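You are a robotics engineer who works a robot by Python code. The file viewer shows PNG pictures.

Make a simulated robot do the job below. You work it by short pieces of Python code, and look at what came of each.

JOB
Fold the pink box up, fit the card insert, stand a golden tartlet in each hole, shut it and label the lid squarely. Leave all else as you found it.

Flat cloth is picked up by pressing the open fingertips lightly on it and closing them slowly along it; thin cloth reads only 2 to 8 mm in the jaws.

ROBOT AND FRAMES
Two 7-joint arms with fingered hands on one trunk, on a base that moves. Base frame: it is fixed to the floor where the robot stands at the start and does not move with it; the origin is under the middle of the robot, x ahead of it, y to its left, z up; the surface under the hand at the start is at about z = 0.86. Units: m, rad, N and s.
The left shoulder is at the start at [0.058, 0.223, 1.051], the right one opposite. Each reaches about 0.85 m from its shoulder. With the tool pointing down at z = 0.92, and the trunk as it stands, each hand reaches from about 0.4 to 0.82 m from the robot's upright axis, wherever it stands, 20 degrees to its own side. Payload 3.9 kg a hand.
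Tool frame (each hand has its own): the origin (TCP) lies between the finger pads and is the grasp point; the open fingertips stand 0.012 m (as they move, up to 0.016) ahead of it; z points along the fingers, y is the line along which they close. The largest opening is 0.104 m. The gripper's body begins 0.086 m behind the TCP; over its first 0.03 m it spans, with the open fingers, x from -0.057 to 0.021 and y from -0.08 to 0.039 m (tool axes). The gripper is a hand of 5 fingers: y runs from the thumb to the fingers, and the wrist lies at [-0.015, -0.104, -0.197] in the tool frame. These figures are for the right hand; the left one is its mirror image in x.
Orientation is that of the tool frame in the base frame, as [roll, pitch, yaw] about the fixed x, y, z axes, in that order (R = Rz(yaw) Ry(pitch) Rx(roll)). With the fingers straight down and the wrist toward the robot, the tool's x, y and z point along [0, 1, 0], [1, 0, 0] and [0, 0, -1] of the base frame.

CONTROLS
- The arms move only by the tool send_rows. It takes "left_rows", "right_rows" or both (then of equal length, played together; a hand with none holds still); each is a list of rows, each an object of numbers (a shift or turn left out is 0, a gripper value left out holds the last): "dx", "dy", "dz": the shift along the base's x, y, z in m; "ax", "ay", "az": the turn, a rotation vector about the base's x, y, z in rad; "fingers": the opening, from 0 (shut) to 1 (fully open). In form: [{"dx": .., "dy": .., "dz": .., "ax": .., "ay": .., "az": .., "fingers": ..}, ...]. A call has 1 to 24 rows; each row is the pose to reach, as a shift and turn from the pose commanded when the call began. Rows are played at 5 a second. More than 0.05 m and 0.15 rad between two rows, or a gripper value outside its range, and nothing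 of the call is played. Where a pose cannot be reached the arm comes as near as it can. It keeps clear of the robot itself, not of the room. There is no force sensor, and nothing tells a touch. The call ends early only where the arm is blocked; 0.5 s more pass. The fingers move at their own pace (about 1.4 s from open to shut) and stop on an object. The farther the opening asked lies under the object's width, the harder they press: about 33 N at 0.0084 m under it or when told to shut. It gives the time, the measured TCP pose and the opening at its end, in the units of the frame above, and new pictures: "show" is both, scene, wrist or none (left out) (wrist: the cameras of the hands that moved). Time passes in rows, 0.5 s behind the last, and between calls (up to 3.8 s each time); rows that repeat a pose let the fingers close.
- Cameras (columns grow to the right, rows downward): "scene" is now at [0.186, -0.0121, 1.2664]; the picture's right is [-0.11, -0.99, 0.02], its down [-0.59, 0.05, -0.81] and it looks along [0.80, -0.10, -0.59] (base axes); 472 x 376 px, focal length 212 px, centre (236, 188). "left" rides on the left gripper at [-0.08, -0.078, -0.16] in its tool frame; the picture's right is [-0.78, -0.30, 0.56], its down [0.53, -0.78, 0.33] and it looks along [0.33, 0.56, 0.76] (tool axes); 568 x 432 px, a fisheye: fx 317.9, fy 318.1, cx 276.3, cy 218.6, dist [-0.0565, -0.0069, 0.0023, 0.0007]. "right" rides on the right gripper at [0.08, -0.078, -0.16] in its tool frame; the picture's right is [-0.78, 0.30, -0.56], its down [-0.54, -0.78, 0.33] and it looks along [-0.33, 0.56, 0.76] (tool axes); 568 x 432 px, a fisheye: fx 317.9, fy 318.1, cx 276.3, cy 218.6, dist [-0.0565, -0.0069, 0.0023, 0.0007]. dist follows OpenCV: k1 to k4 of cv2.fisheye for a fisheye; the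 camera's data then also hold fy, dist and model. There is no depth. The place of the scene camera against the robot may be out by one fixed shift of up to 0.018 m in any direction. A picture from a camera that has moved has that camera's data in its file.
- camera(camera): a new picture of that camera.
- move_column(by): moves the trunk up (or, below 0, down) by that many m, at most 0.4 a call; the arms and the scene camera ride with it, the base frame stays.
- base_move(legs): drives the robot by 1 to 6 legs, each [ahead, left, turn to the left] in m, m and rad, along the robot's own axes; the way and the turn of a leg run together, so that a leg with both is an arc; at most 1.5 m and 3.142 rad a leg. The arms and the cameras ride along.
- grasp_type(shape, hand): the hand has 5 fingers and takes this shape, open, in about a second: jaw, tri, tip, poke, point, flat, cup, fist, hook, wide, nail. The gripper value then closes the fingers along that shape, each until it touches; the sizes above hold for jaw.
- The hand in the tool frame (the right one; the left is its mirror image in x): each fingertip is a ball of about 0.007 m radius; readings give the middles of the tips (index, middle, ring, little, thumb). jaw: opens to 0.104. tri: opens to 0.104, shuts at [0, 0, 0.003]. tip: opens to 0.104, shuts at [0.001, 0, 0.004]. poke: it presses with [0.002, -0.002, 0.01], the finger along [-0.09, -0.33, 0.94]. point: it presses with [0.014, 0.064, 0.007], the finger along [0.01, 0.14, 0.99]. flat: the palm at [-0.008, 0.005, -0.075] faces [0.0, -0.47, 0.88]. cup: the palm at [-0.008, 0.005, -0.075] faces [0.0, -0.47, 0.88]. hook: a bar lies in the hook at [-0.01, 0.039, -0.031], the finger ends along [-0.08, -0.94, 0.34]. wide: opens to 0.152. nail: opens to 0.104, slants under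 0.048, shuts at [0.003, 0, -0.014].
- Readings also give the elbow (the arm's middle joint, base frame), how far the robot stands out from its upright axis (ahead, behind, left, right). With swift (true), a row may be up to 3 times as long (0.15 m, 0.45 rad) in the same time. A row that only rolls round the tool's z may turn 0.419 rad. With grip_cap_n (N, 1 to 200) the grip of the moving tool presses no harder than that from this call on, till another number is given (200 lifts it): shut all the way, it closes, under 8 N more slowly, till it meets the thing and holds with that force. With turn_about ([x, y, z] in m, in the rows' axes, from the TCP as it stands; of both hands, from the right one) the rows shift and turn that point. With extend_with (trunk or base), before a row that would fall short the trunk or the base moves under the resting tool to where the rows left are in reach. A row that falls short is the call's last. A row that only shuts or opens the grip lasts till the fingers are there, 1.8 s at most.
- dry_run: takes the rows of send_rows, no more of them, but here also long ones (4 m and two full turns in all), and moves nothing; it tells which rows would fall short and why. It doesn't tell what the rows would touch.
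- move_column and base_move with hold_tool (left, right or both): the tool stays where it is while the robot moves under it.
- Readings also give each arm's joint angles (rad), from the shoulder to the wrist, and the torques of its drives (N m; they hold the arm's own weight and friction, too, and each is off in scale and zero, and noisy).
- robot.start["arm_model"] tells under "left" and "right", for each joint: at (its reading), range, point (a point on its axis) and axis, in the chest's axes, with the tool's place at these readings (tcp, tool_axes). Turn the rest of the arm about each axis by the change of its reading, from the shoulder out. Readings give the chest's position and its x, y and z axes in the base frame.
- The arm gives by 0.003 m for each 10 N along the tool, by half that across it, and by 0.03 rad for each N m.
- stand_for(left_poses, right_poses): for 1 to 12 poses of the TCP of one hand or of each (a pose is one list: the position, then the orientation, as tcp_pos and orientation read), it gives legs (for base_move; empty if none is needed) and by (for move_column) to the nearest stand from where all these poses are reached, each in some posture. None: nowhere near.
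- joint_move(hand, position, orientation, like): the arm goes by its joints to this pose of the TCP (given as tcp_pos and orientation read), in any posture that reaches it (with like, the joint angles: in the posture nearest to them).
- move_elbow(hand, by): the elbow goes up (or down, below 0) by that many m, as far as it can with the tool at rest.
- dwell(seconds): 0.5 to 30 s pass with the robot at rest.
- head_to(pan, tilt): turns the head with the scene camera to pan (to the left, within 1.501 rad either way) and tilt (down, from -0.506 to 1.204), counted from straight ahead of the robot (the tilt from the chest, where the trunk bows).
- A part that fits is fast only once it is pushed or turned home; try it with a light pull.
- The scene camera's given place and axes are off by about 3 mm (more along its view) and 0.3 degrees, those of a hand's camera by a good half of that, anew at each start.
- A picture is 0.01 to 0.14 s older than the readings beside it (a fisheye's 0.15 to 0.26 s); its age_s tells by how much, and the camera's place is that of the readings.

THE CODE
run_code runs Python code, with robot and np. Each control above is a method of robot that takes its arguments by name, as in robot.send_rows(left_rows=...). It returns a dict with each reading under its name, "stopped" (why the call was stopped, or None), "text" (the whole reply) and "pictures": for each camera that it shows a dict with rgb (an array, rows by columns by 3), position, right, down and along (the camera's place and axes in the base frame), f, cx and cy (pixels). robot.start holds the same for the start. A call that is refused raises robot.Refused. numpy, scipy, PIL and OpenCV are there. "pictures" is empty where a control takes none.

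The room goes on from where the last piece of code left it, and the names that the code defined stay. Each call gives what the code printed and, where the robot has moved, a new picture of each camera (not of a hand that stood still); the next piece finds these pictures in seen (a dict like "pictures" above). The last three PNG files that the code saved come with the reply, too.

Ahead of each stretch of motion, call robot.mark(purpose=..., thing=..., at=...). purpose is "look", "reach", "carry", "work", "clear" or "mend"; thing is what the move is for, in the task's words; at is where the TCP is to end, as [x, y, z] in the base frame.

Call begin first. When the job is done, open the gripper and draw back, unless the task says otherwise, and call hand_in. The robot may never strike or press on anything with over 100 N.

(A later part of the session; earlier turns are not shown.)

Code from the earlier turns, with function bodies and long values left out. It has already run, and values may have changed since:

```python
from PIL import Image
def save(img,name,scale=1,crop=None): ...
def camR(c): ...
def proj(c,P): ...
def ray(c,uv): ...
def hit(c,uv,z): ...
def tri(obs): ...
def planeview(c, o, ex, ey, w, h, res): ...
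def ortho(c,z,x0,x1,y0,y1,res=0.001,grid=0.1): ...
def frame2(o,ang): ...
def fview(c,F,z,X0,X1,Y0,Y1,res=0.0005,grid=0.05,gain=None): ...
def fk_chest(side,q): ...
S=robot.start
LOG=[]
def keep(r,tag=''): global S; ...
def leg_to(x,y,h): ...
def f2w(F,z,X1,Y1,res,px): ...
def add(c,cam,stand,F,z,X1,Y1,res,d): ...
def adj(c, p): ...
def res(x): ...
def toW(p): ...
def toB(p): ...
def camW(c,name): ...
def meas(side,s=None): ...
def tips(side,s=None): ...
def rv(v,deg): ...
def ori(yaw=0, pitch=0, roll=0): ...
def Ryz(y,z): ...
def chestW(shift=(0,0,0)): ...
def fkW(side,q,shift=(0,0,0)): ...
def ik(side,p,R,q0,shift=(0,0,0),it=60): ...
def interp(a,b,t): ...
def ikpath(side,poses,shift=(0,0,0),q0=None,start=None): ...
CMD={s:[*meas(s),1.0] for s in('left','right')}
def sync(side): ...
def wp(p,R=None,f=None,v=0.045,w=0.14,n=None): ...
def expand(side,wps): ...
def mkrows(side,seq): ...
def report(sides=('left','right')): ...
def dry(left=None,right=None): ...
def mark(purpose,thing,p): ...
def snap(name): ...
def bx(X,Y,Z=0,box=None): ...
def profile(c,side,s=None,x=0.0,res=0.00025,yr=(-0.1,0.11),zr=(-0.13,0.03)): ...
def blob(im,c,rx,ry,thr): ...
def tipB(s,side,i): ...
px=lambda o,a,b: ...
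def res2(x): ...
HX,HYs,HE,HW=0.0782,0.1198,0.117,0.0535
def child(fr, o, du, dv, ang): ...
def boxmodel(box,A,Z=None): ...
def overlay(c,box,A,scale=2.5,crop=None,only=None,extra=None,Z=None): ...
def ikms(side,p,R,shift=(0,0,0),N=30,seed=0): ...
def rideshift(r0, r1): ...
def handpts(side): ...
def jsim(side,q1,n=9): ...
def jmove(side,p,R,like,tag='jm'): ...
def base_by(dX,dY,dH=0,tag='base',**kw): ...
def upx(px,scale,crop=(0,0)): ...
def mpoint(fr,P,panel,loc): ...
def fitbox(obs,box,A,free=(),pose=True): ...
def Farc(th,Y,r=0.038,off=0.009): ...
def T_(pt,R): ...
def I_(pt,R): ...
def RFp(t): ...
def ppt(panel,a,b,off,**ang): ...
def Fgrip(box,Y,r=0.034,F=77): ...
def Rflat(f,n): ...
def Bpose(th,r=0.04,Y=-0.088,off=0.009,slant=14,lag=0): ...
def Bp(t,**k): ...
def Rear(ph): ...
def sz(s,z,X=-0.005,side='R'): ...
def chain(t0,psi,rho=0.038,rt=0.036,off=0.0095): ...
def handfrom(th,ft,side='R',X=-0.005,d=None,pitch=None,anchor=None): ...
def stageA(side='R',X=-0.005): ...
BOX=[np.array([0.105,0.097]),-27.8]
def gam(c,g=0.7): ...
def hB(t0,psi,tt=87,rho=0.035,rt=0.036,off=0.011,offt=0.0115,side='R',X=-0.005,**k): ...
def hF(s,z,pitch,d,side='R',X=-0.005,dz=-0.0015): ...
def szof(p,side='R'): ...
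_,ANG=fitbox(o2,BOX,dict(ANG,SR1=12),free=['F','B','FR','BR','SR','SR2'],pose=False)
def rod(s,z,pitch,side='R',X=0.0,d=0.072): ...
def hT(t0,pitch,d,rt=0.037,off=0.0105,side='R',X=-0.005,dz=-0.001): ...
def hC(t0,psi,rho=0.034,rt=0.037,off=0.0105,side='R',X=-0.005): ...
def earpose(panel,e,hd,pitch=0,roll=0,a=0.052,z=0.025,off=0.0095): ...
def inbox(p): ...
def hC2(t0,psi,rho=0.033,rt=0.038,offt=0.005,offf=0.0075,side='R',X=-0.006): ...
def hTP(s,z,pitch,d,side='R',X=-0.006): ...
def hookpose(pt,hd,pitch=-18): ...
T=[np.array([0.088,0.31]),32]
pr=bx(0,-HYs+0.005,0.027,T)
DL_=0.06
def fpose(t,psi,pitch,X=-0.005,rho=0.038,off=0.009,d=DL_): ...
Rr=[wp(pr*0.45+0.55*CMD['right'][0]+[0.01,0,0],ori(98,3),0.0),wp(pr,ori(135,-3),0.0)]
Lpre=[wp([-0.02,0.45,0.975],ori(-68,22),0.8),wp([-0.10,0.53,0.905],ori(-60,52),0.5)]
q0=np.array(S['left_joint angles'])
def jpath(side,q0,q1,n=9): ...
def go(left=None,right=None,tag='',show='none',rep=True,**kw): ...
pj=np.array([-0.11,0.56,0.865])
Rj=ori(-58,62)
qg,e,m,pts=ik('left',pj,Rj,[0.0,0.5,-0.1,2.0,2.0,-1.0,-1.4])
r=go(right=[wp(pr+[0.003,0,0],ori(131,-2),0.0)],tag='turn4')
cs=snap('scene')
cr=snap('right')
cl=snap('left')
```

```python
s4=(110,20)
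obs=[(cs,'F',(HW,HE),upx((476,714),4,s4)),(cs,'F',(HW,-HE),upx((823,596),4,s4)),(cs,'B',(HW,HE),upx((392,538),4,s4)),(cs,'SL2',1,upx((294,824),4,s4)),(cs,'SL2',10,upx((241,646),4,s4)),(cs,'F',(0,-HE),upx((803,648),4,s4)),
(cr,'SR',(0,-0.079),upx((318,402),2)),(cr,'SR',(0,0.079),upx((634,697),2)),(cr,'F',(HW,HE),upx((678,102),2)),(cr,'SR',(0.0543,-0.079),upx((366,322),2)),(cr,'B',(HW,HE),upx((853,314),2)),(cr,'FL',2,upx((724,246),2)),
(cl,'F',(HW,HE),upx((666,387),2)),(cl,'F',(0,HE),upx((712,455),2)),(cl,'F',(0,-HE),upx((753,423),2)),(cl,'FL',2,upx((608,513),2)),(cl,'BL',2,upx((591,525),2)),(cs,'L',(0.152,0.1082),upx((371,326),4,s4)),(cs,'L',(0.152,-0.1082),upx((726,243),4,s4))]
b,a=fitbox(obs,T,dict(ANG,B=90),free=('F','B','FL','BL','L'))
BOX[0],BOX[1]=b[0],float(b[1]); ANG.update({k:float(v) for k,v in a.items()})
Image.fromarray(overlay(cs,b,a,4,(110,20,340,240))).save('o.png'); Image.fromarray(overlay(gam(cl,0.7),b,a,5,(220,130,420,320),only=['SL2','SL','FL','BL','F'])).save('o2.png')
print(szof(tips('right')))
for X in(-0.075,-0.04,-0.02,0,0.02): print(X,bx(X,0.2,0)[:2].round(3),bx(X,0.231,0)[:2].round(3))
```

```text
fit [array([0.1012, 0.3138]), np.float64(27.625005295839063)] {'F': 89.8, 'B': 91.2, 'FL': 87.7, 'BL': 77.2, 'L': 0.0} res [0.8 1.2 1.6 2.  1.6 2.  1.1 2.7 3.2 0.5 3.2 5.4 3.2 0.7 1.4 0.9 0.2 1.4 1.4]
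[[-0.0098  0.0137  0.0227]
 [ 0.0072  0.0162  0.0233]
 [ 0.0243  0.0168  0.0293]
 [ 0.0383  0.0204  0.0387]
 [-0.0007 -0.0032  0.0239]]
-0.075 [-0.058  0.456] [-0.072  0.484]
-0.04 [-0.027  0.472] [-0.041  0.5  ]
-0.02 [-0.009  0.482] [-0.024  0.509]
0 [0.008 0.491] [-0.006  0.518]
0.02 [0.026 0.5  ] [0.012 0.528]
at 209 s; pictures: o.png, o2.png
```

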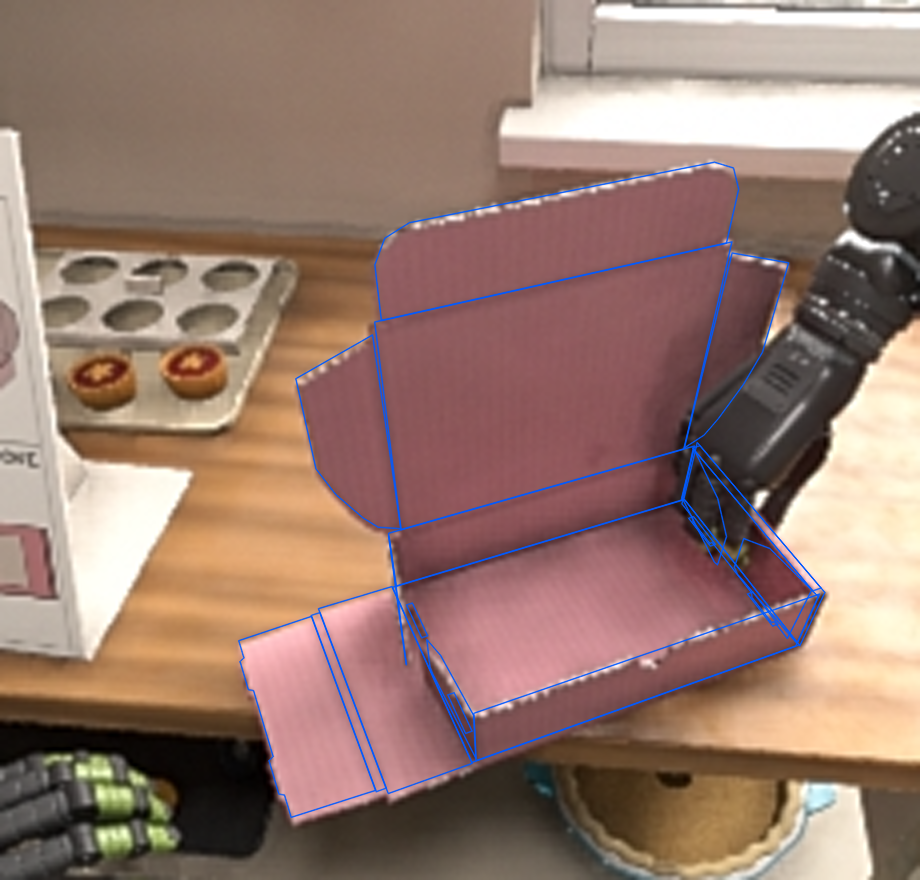

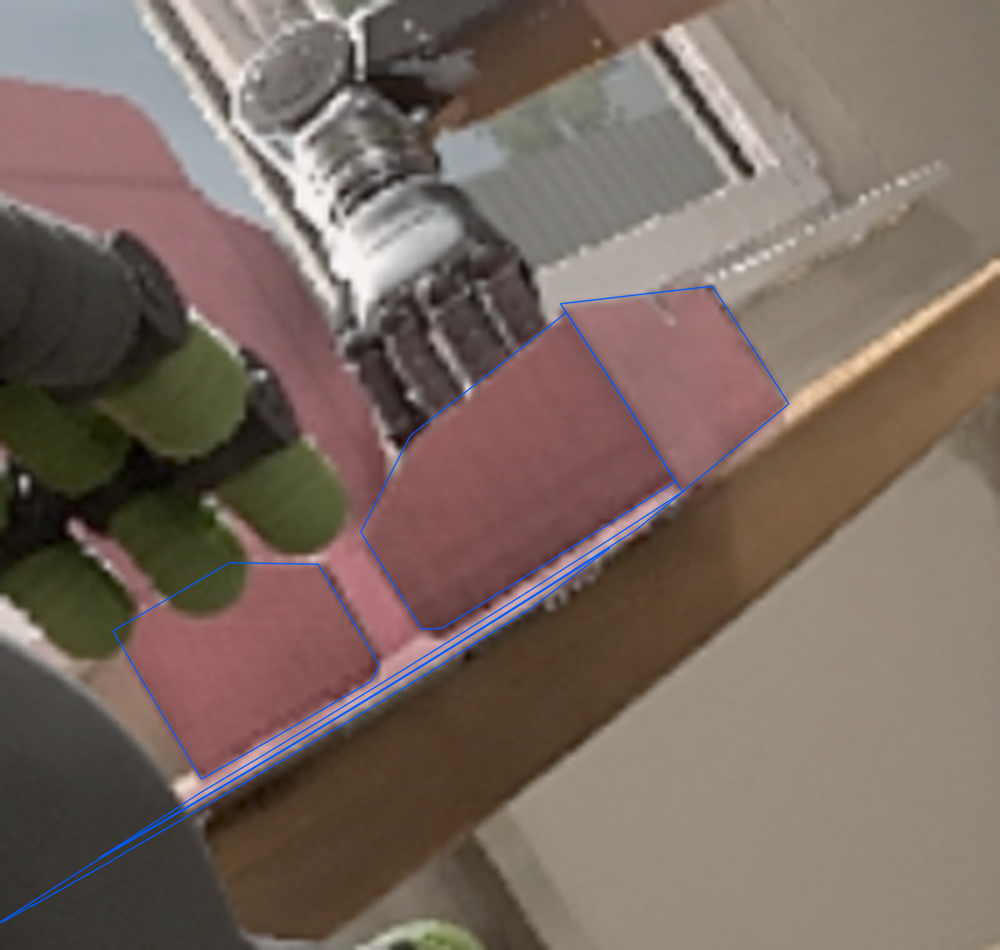

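```python
p0,R0,f0=CMD['right']
Rh2=ori(BOX[1]+87,-5)
Rs=[wp(p0,R0,0.3),wp(sz(0.010,0.027,-0.004),ori(BOX[1]+98,-3),0.45),wp(sz(0.039,0.024,-0.008),Rh2,0.85,n=4),wp(sz(0.038,0.003,-0.008),Rh2,0.85,n=3)]
under=[hF(-0.15,0.0,64,DL_,'L',X=-0.05),hF(-0.135,-0.016,66,DL_,'L',X=-0.052),hF(-0.10,-0.014,66,DL_,'L',X=-0.052)]
under=[dict(w,n=n) for w,n in zip(under,(3,3,3))]
sweep=[fpose(t,p,pi,X) for t,p,pi,X in((7,3,66,-0.052),(18,8,66,-0.048),(30,14,66,-0.038),(43,20,66,-0.026),(56,26,66,-0.016),(69,32,65,-0.008),(80,37,63,-0.005),(90,42,59,-0.005))]
for w in under+sweep:
    d=w['f']*0.105+0.0135; R=w['R']
    print(szof(w['p']+R[:,1]*d/2,'L').round(3),'thumb',szof(w['p']-R[:,1]*d/2,'L').round(3),(w['p']-R[:,1]*d/2).round(3))
mark('work','left side wall of the pink box',sweep[-1]['p'])
r=go(left=under+sweep,right=Rs,tag='SLup',grip_cap_n=30)
print(szof(tips('left'),'L')); print(szof(tips('right')))
cs=snap('scene'); cr=snap('right'); cl=snap('left')
Image.fromarray(overlay(cs,BOX,dict(ANG,SL=90,SL1=21,SL2=21),5,(140,90,340,240),only=['base','F','SL','SL2'])).save('s.png'); save(gam(cr,0.7),'r.png',2); save(gam(cl,0.7),'l.png',2)
```

```text
[-0.05  -0.153  0.   ] thumb [-0.05  -0.179 -0.054] [-0.082  0.556  0.807]
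[-0.052 -0.138 -0.016] thumb [-0.052 -0.163 -0.071] [-0.076  0.54   0.79 ]
[-0.052 -0.103 -0.014] thumb [-0.052 -0.128 -0.069] [-0.06   0.509  0.792]
[-0.052 -0.102  0.008] thumb [-0.052 -0.127 -0.047] [-0.059  0.508  0.814]
[-0.048 -0.099  0.03 ] thumb [-0.048 -0.123 -0.025] [-0.054  0.507  0.837]
[-0.038 -0.089  0.053] thumb [-0.038 -0.113 -0.002] [-0.041  0.503  0.86 ]
[-0.026 -0.072  0.074] thumb [-0.026 -0.096  0.019] [-0.022  0.493  0.881]
[-0.016 -0.05   0.09 ] thumb [-0.016 -0.074  0.035] [-0.003  0.478  0.896]
[-0.008 -0.025  0.098] thumb [-0.008 -0.05   0.044] [0.015 0.461 0.905]
[-0.005 -0.002  0.1  ] thumb [-0.005 -0.03   0.047] [0.027 0.444 0.908]
[-0.005  0.018  0.097] thumb [-0.005 -0.013  0.046] [0.035 0.429 0.907]
SLup rows 17 t 213.4
left tcp [0.0425 0.414  0.9334] meas-cmd mm [ 0.2 -1.3  0.7] rot deg [ 0.  -0.3  0.3] w 0.0458 q [0.243, 0.768, -0.36, 2.028, 2.168, -0.508, -1.285] elbow [-0.3   0.77  0.89]
   tips [[0.0464, 0.3948, 0.9563], [0.0612, 0.4024, 0.9578], [0.0729, 0.4121, 0.9596], [0.0834, 0.4283, 0.9676], [0.037, 0.4258, 0.9052]]
right tcp [0.1322 0.2354 0.8766] meas-cmd mm [ 0.2 -2.2 12.4] rot deg [ 1.8  0.3 -0.2] w 0.0898 q [1.271, 0.351, -0.96, 1.14, 1.614, -1.672, -1.293] elbow [-0.07  0.    1.02]
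   tips [[0.1076, 0.2757, 0.8691], [0.1213, 0.2859, 0.8708], [0.138, 0.2873, 0.8751], [0.1517, 0.2967, 0.8881], [0.1516, 0.1918, 0.8743]]
[[-0.011   0.0226  0.0951]
 [ 0.0057  0.0227  0.0966]
 [ 0.0206  0.0196  0.0984]
 [ 0.0374  0.0101  0.1064]
 [-0.0049 -0.0093  0.044 ]]
[[-0.012   0.0831  0.0079]
 [ 0.0049  0.0858  0.0096]
 [ 0.0204  0.0793  0.0139]
 [ 0.0369  0.0812  0.0269]
 [-0.0119 -0.0116  0.0131]]
at 213 s; pictures: scene, right, left, s.png, r.png, l.png
```

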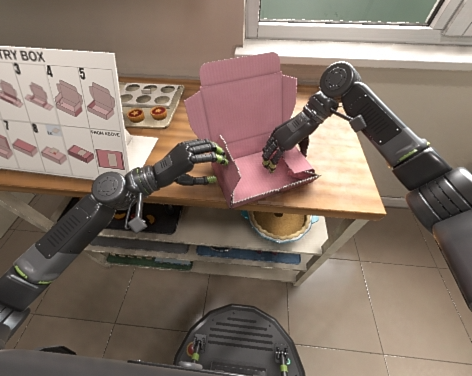

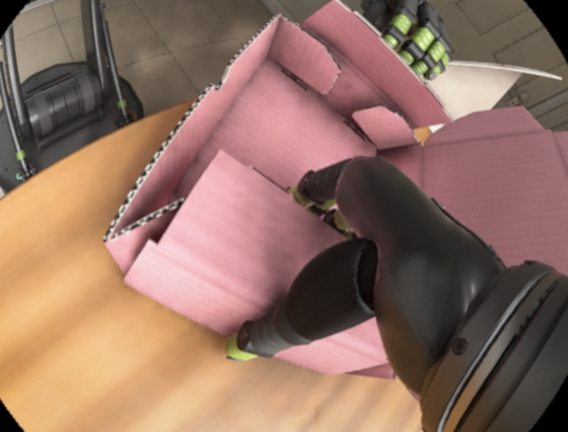

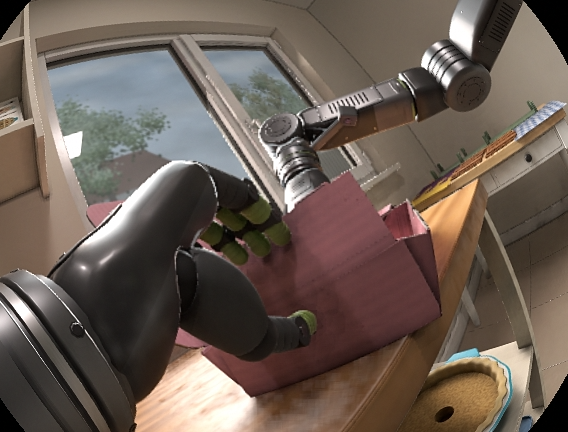

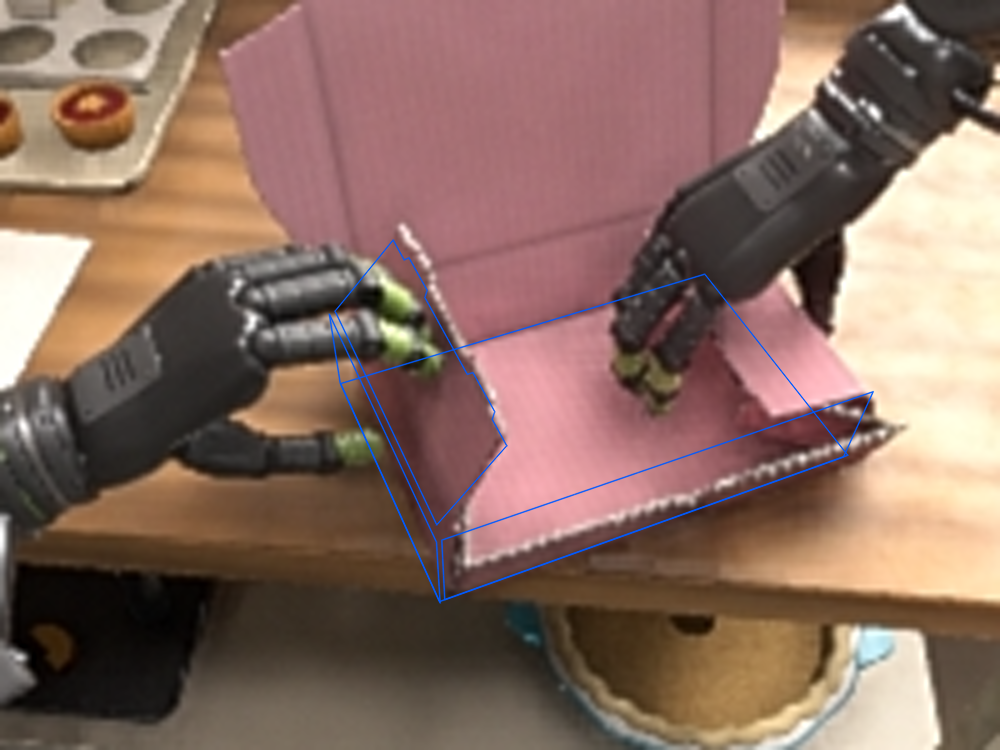

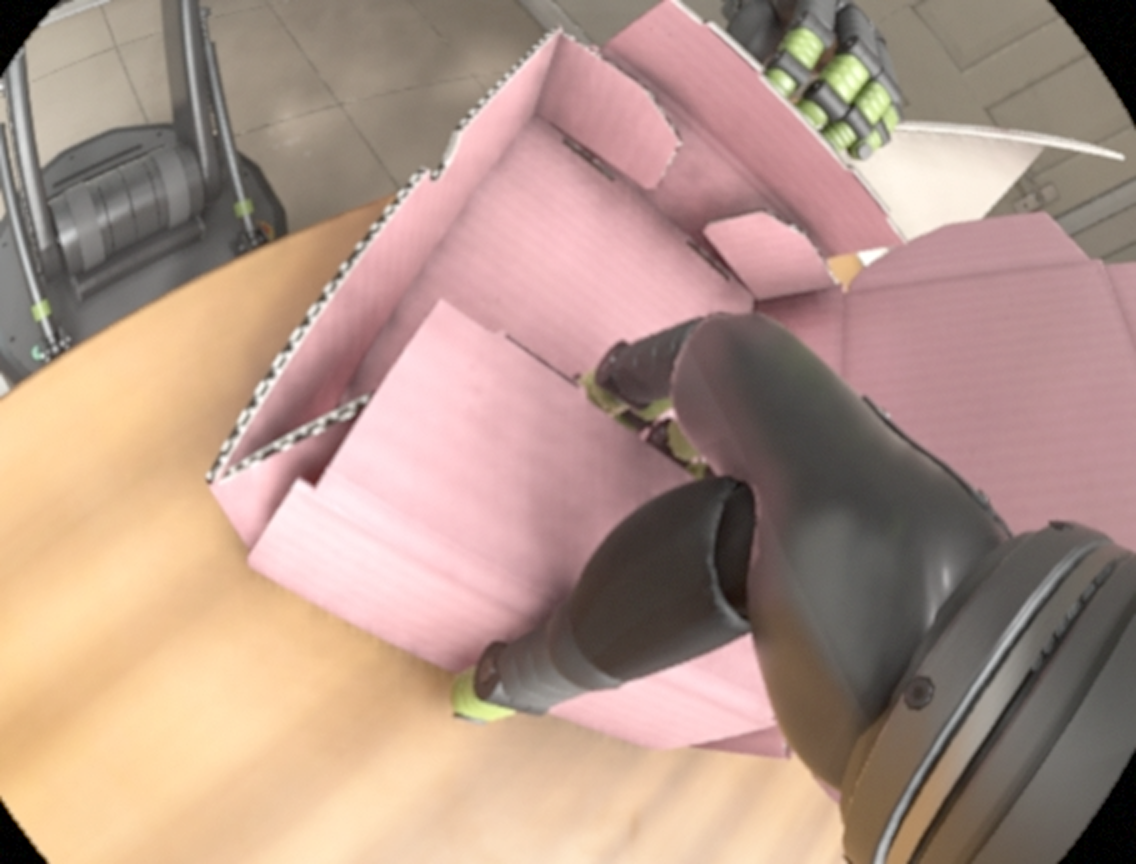

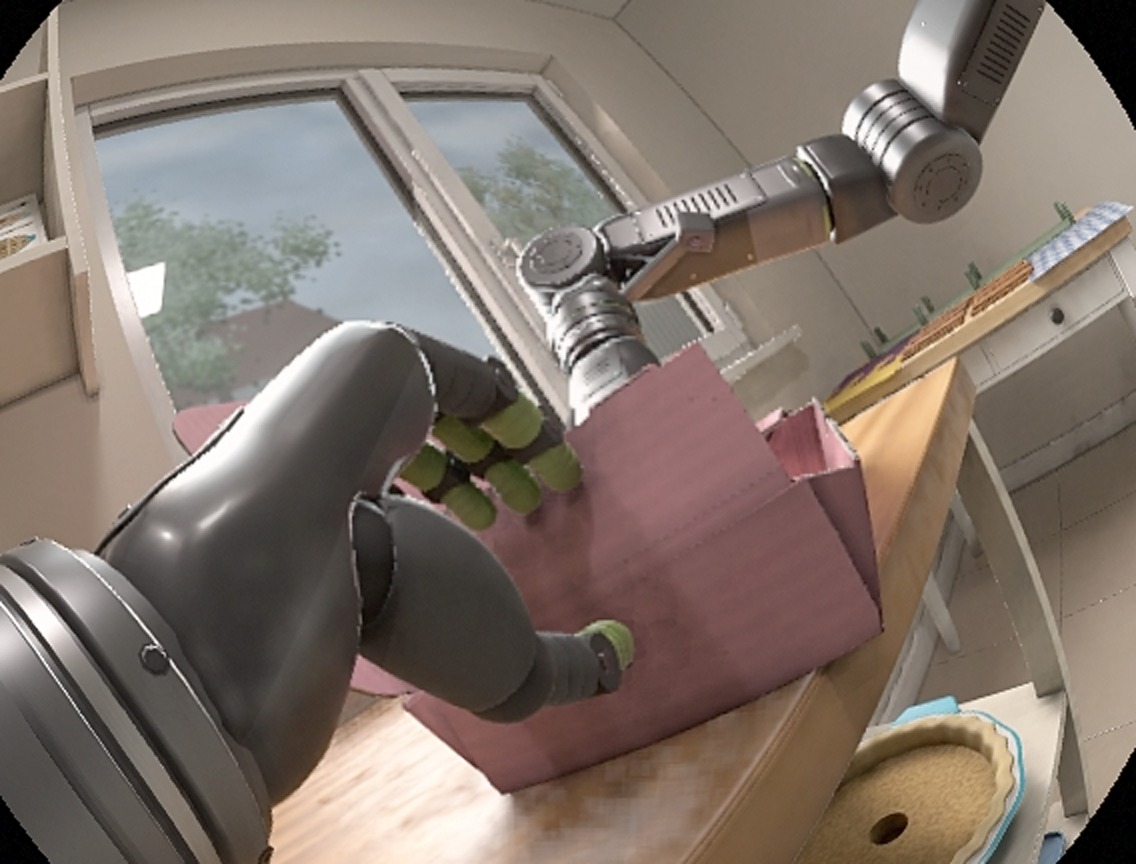

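```python
s5=(140,90)
obs=[(cs,'F',(HW,HE),upx((462,564),5,s5)),(cs,'F',(HW,-HE),upx((902,428),5,s5)),(cs,'SR2',1,upx((772,416),5,s5)),(cs,'SL2',1,upx((507,445),5,s5)),(cs,'SL2',10,upx((403,226),5,s5)),(cs,'DL',6,upx((303,0),5,s5)),(cs,'DL',5,upx((221,52),5,s5)),
(cr,'SR',(0,-0.079),upx((249,562),2)),(cr,'SR',(0.0543,-0.079),upx((299,479),2)),(cr,'SR2',1,upx((441,298),2)),(cr,'F',(HW,HE),upx((557,30),2)),(cr,'F',(HW,-HE),upx((209,480),2)),(cr,'B',(HW,HE),upx((843,289),2)),(cr,'FL',2,upx((655,187),2)),(cr,'FL',3,upx((681,143),2)),(cr,'BL',2,upx((704,229),2)),(cr,'BL',3,upx((762,211),2)),(cr,'slot2',None,upx((588,158),2)),(cr,'slot0',None,upx((711,262),2)),(cr,'SL',(0.0543,-0.079),upx((603,52),2)),
(cl,'F',(HW,HE),upx((858,466),2)),(cl,'SL',(0,-0.079),upx((883,630),2)),(cl,'SL',(0,0.079),upx((501,794),2)),(cl,'SL',(0.0543,0.079),upx((404,704),2)),(cl,'SL2',1,upx((702,342),2))]
b,a=fitbox([o for o in obs if not(o[1]=='DL' and o[2]==6)],BOX,dict(ANG,F=70,B=62,FL=95,BL=105,SL=92,SL1=18,SL2=18,SR=80,SR1=50,SR2=50,FR=140,BR=130),free=('F','B','FL','BL','SL','SL2','SR','SR2','L'))
Image.fromarray(overlay(gam(cs,0.7),b,a,10,(245,125,335,195),only=['F','B','FR','BR','SR','SR2'])).save('o.png'); save(gam(cs,0.6),'s.png',10,(245,125,335,195)); Image.fromarray(overlay(gam(cr,0.7),b,a,2.5)).save('o2.png')
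BOX[0],BOX[1]=b[0],float(b[1]); ANG.update({k:float(v) for k,v in a.items()})
print(szof(tips('left'),'L')); print(szof(tips('right')))
```

```text
fit [array([0.1057, 0.3053]), np.float64(25.88577908766274)] {'F': 70.5, 'B': 71.1, 'FL': 113.9, 'BL': 111.3, 'SL': 80.9, 'SL2': 32.4, 'SR': 103.2, 'SR2': 29.7, 'L': 0.7} res [ 1.   1.7  1.3  2.   2.6  1.   0.9  1.3  0.3  4.7  0.8  4.4  0.8  1.2  0.8  0.7  1.   1.4 10.1  7.8  3.5  2.2  3.5  7.7]
[[-0.0144  0.0134  0.0951]
 [ 0.0023  0.0129  0.0966]
 [ 0.0171  0.0094  0.0984]
 [ 0.0336 -0.0007  0.1064]
 [-0.0092 -0.0187  0.044 ]]
[[-0.0113  0.0924  0.0079]
 [ 0.0055  0.0956  0.0096]
 [ 0.0212  0.0896  0.0139]
 [ 0.0376  0.092   0.0269]
 [-0.0083 -0.0023  0.0131]]
at 213 s; pictures: o.png, s.png, o2.png
```

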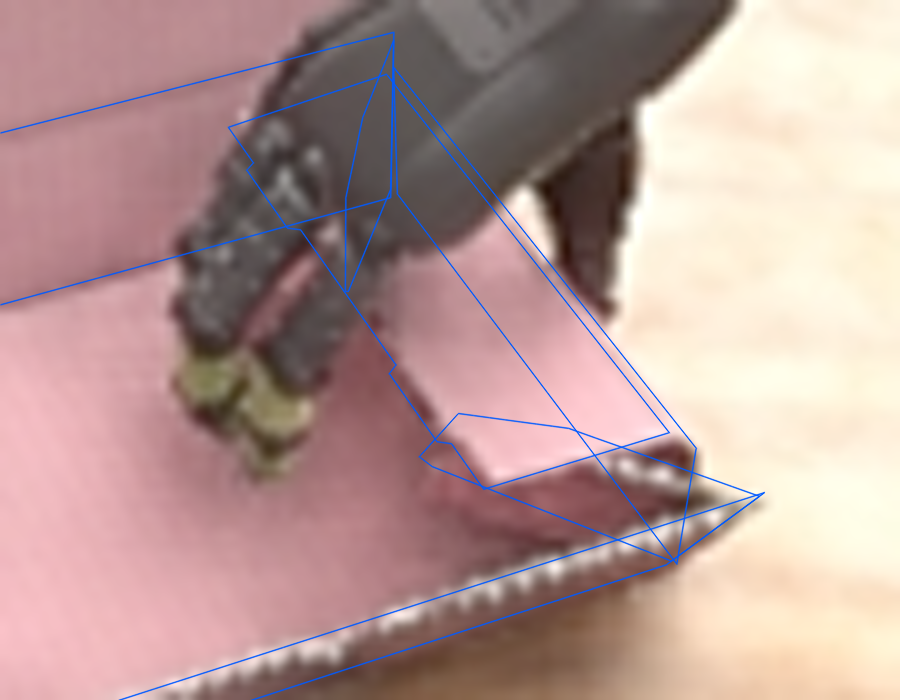

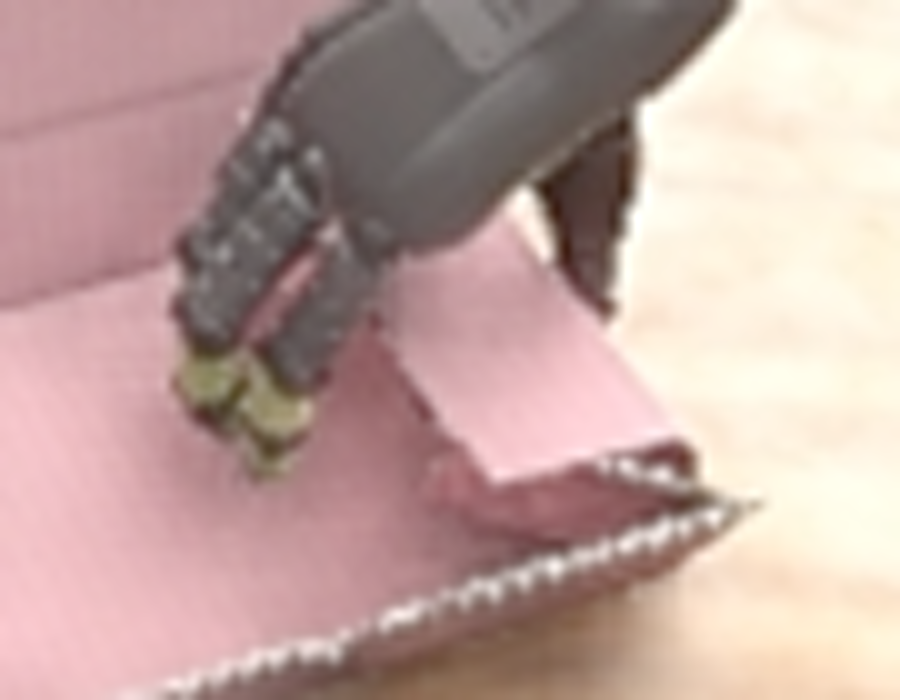

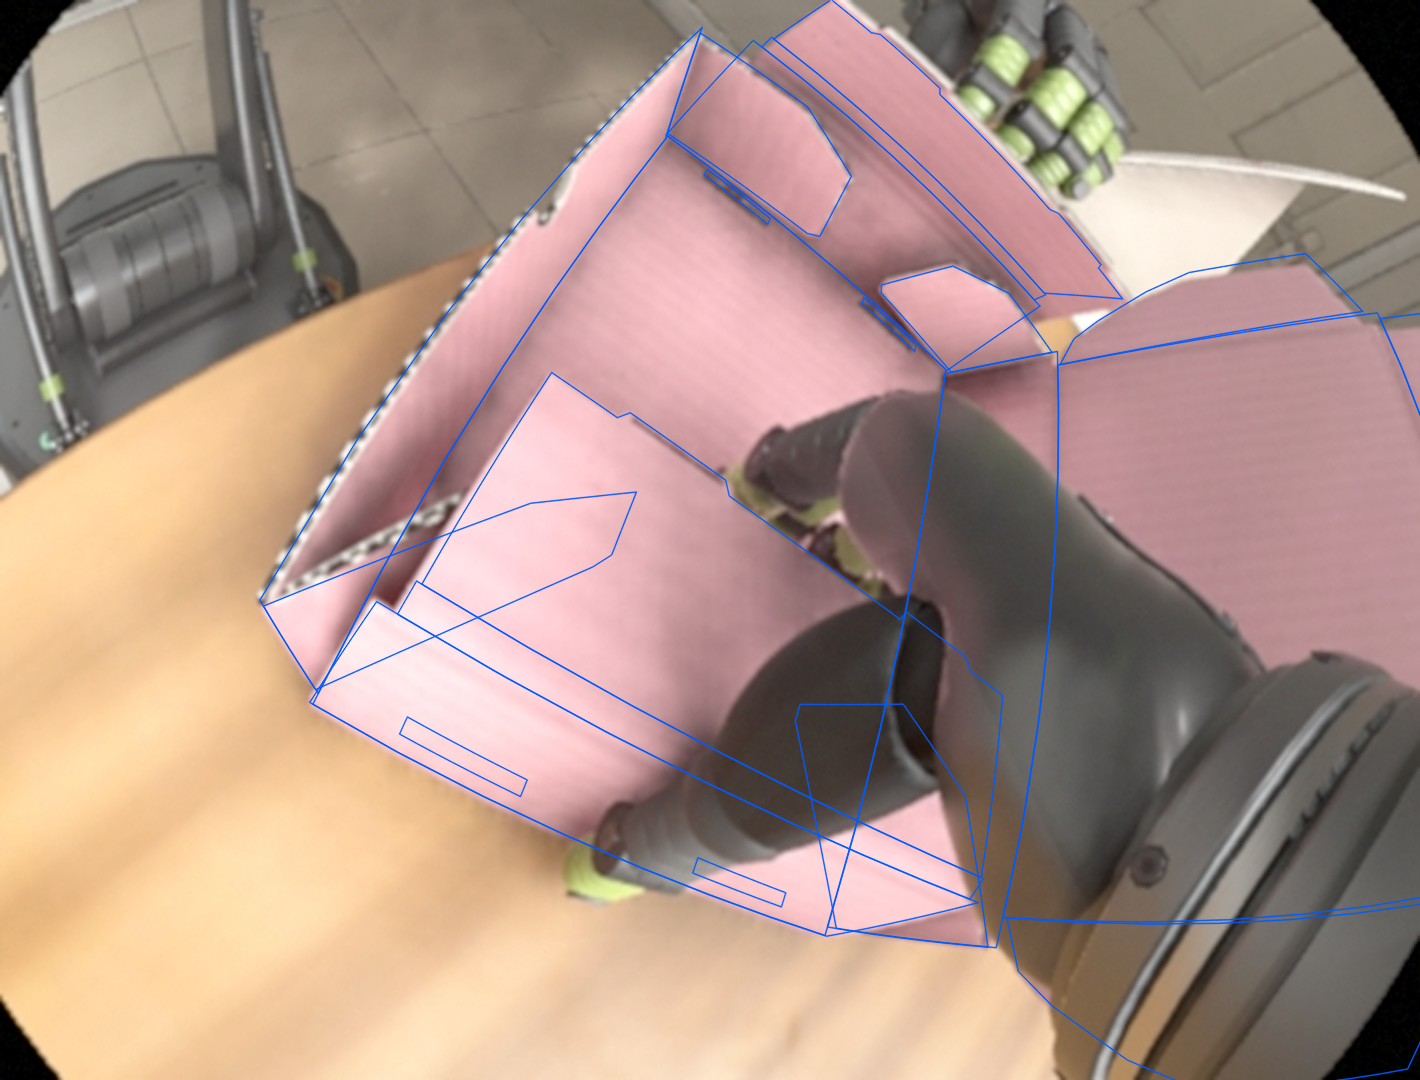

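```python
def hTP(s,z,pitch,d,side='R',X=-0.006,dh=0):
    R=ori(BOX[1]+(90 if side=='R' else -90)+dh,pitch)
    return wp(sz(s,z-0.001,X,side)+R[:,1]*d/2-R[:,2]*0.0035,R,float(np.clip((d-0.0135)/0.105,0,1)))
Rpin=[hTP(-0.010,0.02,3,0.103,X=-0.010,dh=-4),hTP(-0.011,0.034,15,0.10,X=-0.012,dh=-6),hTP(-0.012,0.042,26,0.088,X=-0.012,dh=-8),hTP(-0.013,0.044,33,0.066,X=-0.012,dh=-8),dict(hTP(-0.015,0.043,30,0.057,X=-0.012,dh=-8),n=2),dict(hTP(-0.018,0.034,15,0.057,X=-0.012,dh=-8),n=4)]
for w in Rpin:
    d=w['f']*0.105+0.0135; print(szof(w['p']+w['R'][:,1]*d/2).round(3))
pl,Rl,fl=CMD['left']; eL=sz(1,0,side='L')-sz(0,0,side='L')
Lez=[wp(pl-eL*0.005,Rl,fl,n=2)]
ikpath('right',[(w['p'],w['R']) for w in Rpin]); dry(right=Rpin)
```

```text
[-0.003  0.092  0.028]
[-0.002  0.084  0.062]
[-0.001  0.065  0.083]
[-0.005  0.04   0.082]
[-0.005  0.032  0.074]
[-0.004  0.036  0.051]
right err 0.000 margin 0.34 q [ 1.26  0.36 -0.92  1.08  1.69 -1.67 -1.31] elbow [-0.07 -0.    1.02] wrist [0.19 0.13 1.08]
right err 0.000 margin 0.33 q [ 1.25  0.38 -0.83  1.    1.85 -1.68 -1.36] elbow [-0.08 -0.01  1.01] wrist [0.2  0.09 1.07]
right err 0.000 margin 0.31 q [ 1.23  0.4  -0.78  0.9   1.99 -1.69 -1.42] elbow [-0.08 -0.01  1.01] wrist [0.21 0.05 1.06]
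right err 0.000 margin 0.29 q [ 1.25  0.41 -0.84  0.77  2.15 -1.72 -1.52] elbow [-0.08 -0.02  1.02] wrist [0.22 0.02 1.03]
right err 0.000 margin 0.29 q [ 1.28  0.42 -0.9   0.78  2.15 -1.7  -1.53] elbow [-0.08 -0.02  1.02] wrist [0.22 0.03 1.04]
right err 0.000 margin 0.32 q [ 1.32  0.45 -1.01  0.94  1.99 -1.62 -1.43] elbow [-0.08 -0.03  1.04] wrist [0.21 0.06 1.07]
every row is in reach
right fingertips at the last pose, as now bent (base frame): [[0.616, -0.148, 0.913], [0.632, -0.154, 0.915], [0.645, -0.165, 0.917], [0.658, -0.174, 0.931], [0.582, -0.233, 0.888]]
at 213 s; pictures: scene
```

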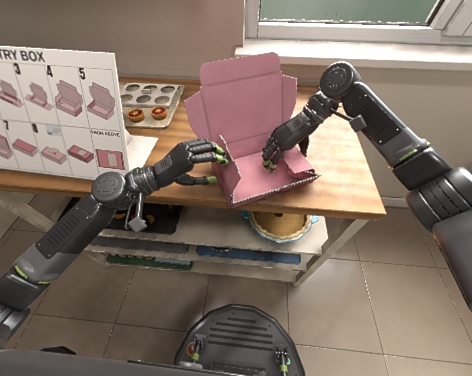

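```python
Rpin=[hTP(-0.010,0.02,3,0.103,X=-0.010,dh=-4),hTP(-0.011,0.034,17,0.10,X=-0.012,dh=-6),hTP(-0.012,0.042,30,0.088,X=-0.012,dh=-8),hTP(-0.012,0.044,36,0.068,X=-0.012,dh=-8),hTP(-0.013,0.044,36,0.06,X=-0.012,dh=-8)]
mark('mend','right ears of the pink box',Rpin[-1]['p'])
r=go(left=[wp(pl-eL*0.008,Rl,fl,n=2)],right=Rpin,tag='pin1')
print(szof(tips('left'),'L')); print(szof(tips('right')))
cs=snap('scene'); cr=snap('right'); cl=snap('left')
Image.fromarray(overlay(cs,BOX,ANG,6,(170,100,340,230),only=['base','F'])).save('s.png'); save(gam(cr,0.7),'r.png',2); save(gam(cl,0.7),'l.png',2)
```

```text
pin1 rows 8 t 215.6
left tcp [0.0396 0.4228 0.9328] meas-cmd mm [0.7 0.3 0.1] rot deg [-0.1 -0.3  0.2] w 0.0458 q [0.206, 0.777, -0.319, 2.039, 2.189, -0.529, -1.302] elbow [-0.31  0.77  0.89]
   tips [[0.0422, 0.4035, 0.9573], [0.0583, 0.4113, 0.9572], [0.07, 0.4209, 0.959], [0.0805, 0.4371, 0.9669], [0.0341, 0.4346, 0.9046]]
right tcp [0.1459 0.1992 0.9244] meas-cmd mm [-0.2 -2.5 -0.3] rot deg [-0.2 -0.  -0.3] w 0.0381 q [1.182, 0.374, -0.625, 0.778, 2.016, -1.792, -1.492] elbow [-0.08 -0.01  1.  ]
   tips [[0.1333, 0.2177, 0.936], [0.1497, 0.2219, 0.935], [0.1625, 0.2355, 0.9455], [0.1806, 0.2335, 0.9557], [0.1509, 0.1808, 0.906]]
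[[-0.0143  0.0037  0.0961]
 [ 0.0036  0.0037  0.096 ]
 [ 0.0183  0.0002  0.0978]
 [ 0.0349 -0.0098  0.1057]
 [-0.008  -0.0278  0.0434]]
[[-0.0134  0.0289  0.0748]
 [ 0.0032  0.0255  0.0738]
 [ 0.0206  0.0323  0.0843]
 [ 0.036   0.0226  0.0945]
 [-0.0137 -0.0119  0.0448]]
at 216 s; pictures: scene, right, left, s.png, r.png, l.png
```

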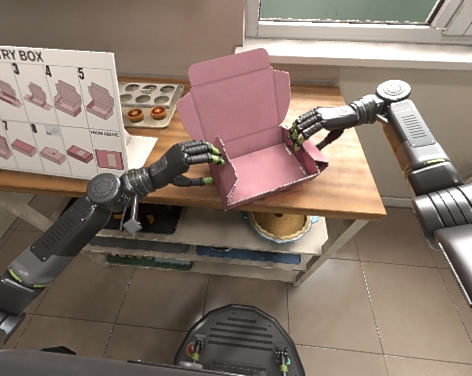

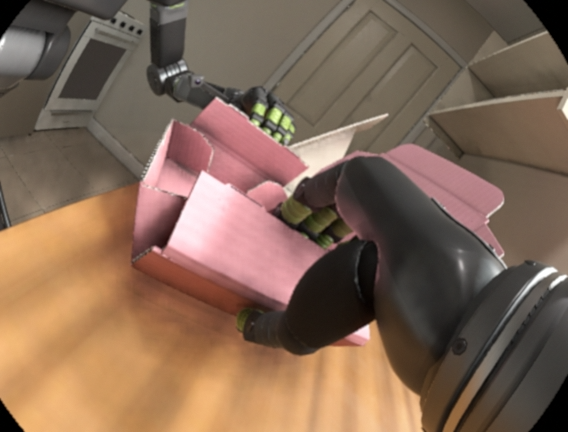

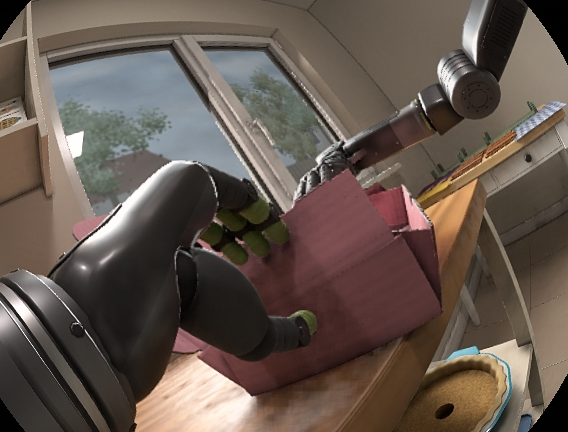

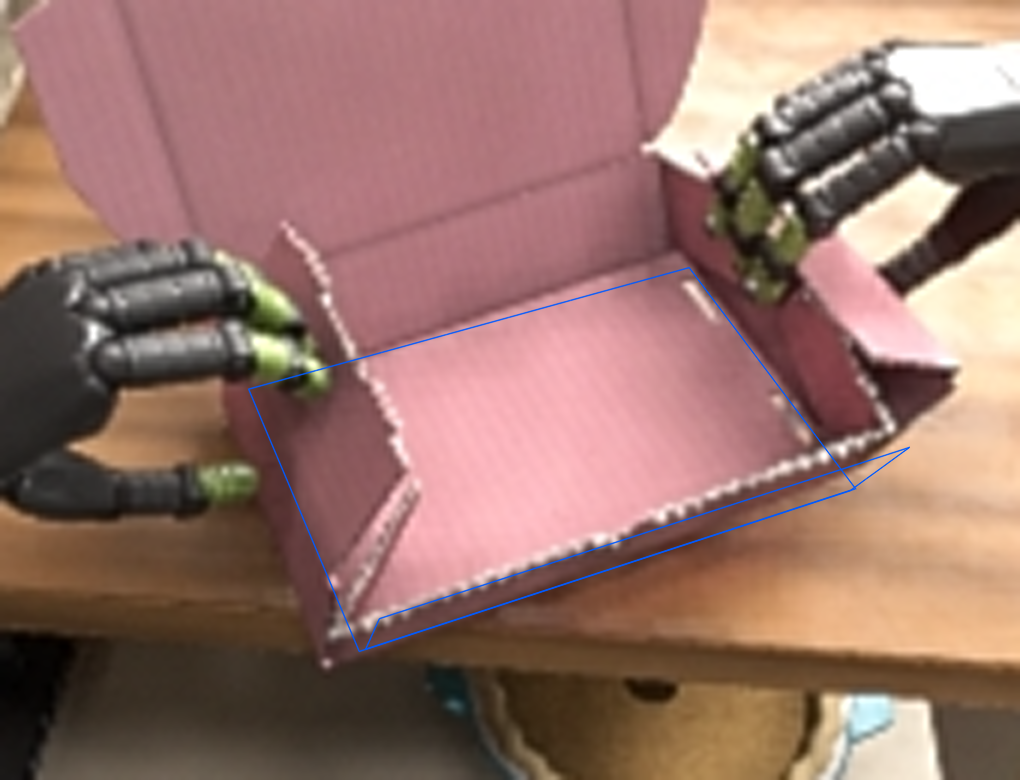

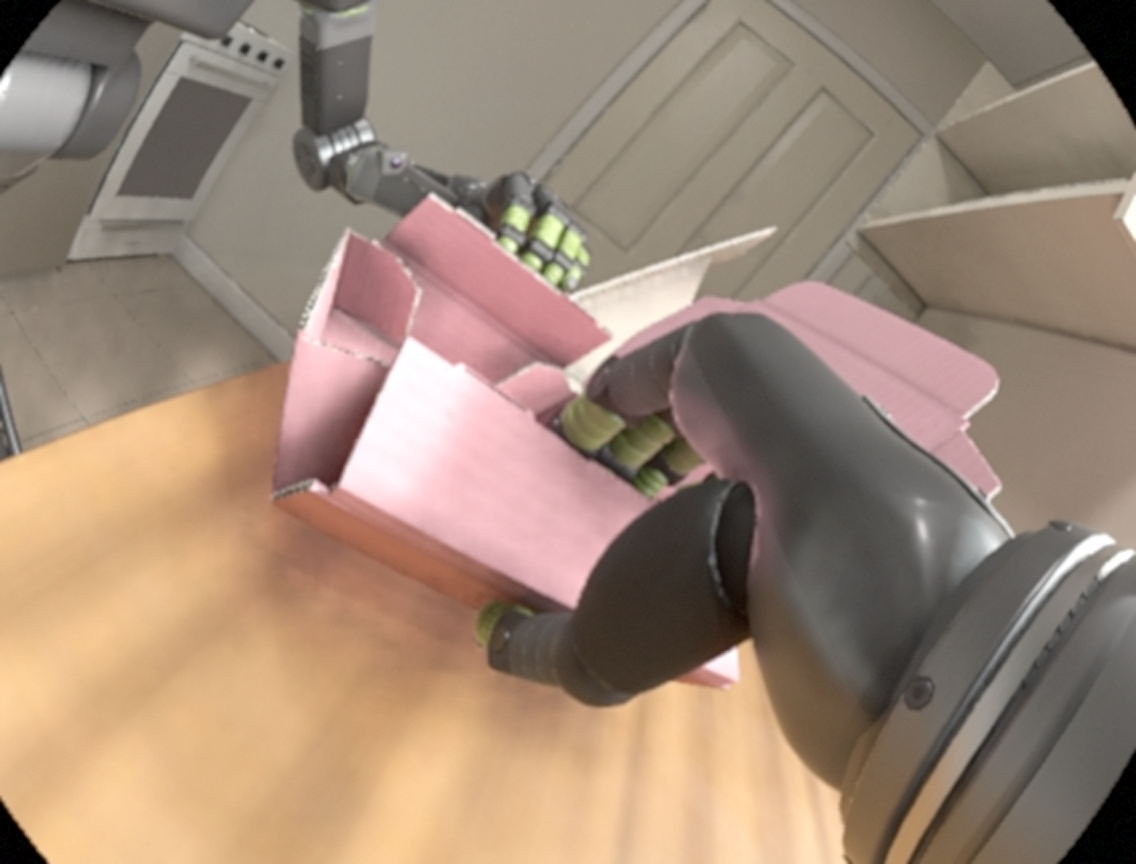

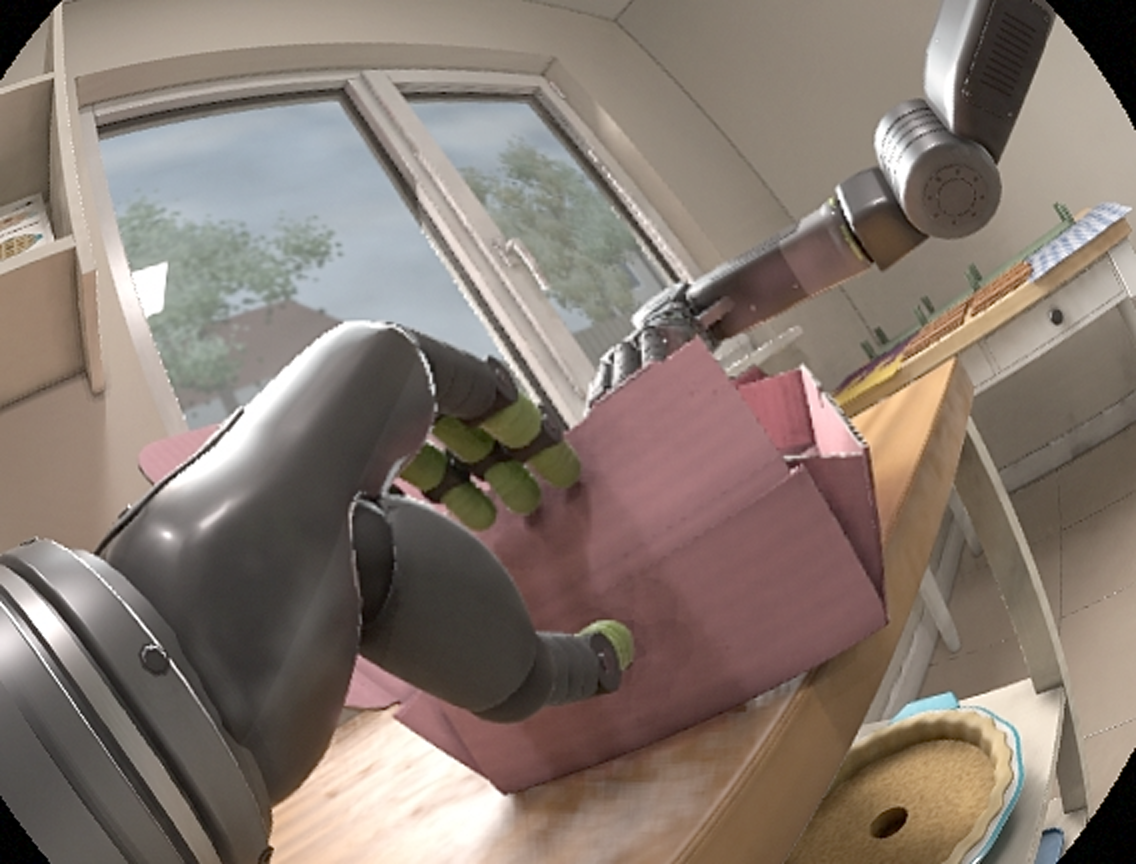

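```python
s6=(170,100)
obs=[(cs,'F',(HW,HE),upx((335,635),6,s6)),(cs,'F',(HW,-HE),upx((892,430),6,s6)),(cs,'SR',(0.0543,-0.079),upx((957,372),6,s6)),(cs,'SL2',1,upx((408,468),6,s6)),(cs,'SL2',10,upx((286,226),6,s6)),(cs,'slot1',None,upx((701,301),6,s6)),(cs,'slot3',None,upx((791,419),6,s6)),(cs,'B',(HW,-HE),upx((655,150),6,s6)),(cs,'SL',(0,-0.079),upx((327,664),6,s6)),(cs,'SR2',1,upx((850,345),6,s6)),(cs,'FR',3,upx((806,294),6,s6)),(cs,'FL',3,upx((416,485),6,s6)),
(cr,'SR',(0,-0.079),upx((274,499),2)),(cr,'SR',(0.0543,-0.079),upx((316,484),2)),(cr,'SR',(0.0543,0.079),upx((737,683),2)),(cr,'SR2',1,upx((410,338),2)),(cr,'F',(HW,HE),upx((349,230),2)),(cr,'F',(HW,-HE),upx((299,339),2)),(cr,'FL',3,upx((419,290),2)),(cr,'SL2',1,upx((431,193),2)),(cr,'SL2',10,upx((612,335),2)),(cr,'BL',3,upx((533,363),2)),
(cl,'F',(HW,HE),upx((869,456),2)),(cl,'SL',(0,-0.079),upx((887,622),2)),(cl,'SL',(0,0.079),upx((507,793),2)),(cl,'SL',(0.0543,0.079),upx((394,716),2)),(cl,'SL2',1,upx((698,338),2)),(cl,'SL',(0.0543,-0.079),upx((803,468),2)),(cs,'DL',5,upx((15,35),6,s6))]
b,a=fitbox(obs,[BOX[0]+[-0.005,0.012],BOX[1]],dict(ANG,SR=58,SR1=45,SR2=45,FR=90,BR=90,SL=80,SL1=25,SL2=25),free=('F','B','FL','BL','FR','SL','SL2','SR','SR2','L'))
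BOX[0],BOX[1]=b[0],float(b[1]); ANG.update({k:float(v) for k,v in a.items()})
Image.fromarray(overlay(gam(cs,0.8),b,a,6,(170,100,340,230))).save('o.png'); Image.fromarray(overlay(gam(cr,0.7),b,a,3.5,(110,70,400,370))).save('o2.png')
print(szof(tips('left'),'L')); print(szof(tips('right')))
P,_=boxmodel(BOX,ANG)
for k in('SR2','FR','BR'): print(k,szof(P[k])[:6].round(3).tolist())
for k in('SL2','FL','BL'): print(k,szof(P[k],'L')[:6].round(3).tolist())
```

```text
fit [array([0.0988, 0.3197]), np.float64(26.719808104423176)] {'F': 69.7, 'B': 65.0, 'FL': 135.3, 'BL': 126.5, 'FR': 80.9, 'SL': 90.2, 'SL2': 8.5, 'SR': 64.7, 'SR2': 31.9, 'L': 15.7} res [ 1.6  4.9 10.8  3.1  3.8  4.5  4.8  3.9  0.5  3.9  3.1  0.7 33.7 11.1 17.   2.   2.8 42.6  8.1  1.3  4.6  0.   5.   2.2  7.4 15.   2.   2.6  4.1]
[[-0.0129  0.0195  0.0961]
 [ 0.0049  0.0198  0.096 ]
 [ 0.0198  0.0165  0.0978]
 [ 0.0365  0.0067  0.1057]
 [-0.0062 -0.0119  0.0434]]
[[-0.0151  0.0132  0.0748]
 [ 0.0015  0.0095  0.0738]
 [ 0.019   0.016   0.0843]
 [ 0.0343  0.0061  0.0945]
 [-0.016  -0.0277  0.0448]]
SR2 [[-0.074, -0.021, 0.056], [-0.072, 0.019, 0.088], [-0.056, 0.019, 0.088], [-0.054, 0.022, 0.09], [-0.029, 0.022, 0.09], [-0.027, 0.019, 0.088]]
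FR [[-0.079, 0.003, 0.004], [-0.015, -0.008, 0.028], [-0.011, -0.009, 0.032], [-0.021, -0.009, 0.059], [-0.049, -0.005, 0.063], [-0.096, 0.003, 0.049]]
BR [[0.079, 0.003, 0.004], [0.016, 0.003, 0.034], [0.013, 0.003, 0.038], [0.025, 0.003, 0.064], [0.053, 0.003, 0.066], [0.1, 0.003, 0.047]]
SL2 [[-0.074, 0.003, 0.061], [-0.072, 0.031, 0.104], [-0.056, 0.031, 0.104], [-0.054, 0.033, 0.106], [-0.029, 0.033, 0.106], [-0.027, 0.031, 0.104]]
FL [[-0.079, 0.003, 0.004], [-0.033, 0.053, 0.021], [-0.031, 0.056, 0.025], [-0.041, 0.056, 0.052], [-0.062, 0.038, 0.058], [-0.096, 0.003, 0.049]]
BL [[0.079, 0.003, 0.004], [0.029, 0.044, 0.028], [0.026, 0.047, 0.032], [0.039, 0.047, 0.058], [0.062, 0.033, 0.061], [0.1, 0.003, 0.047]]
at 216 s; pictures: o.png, o2.png
```

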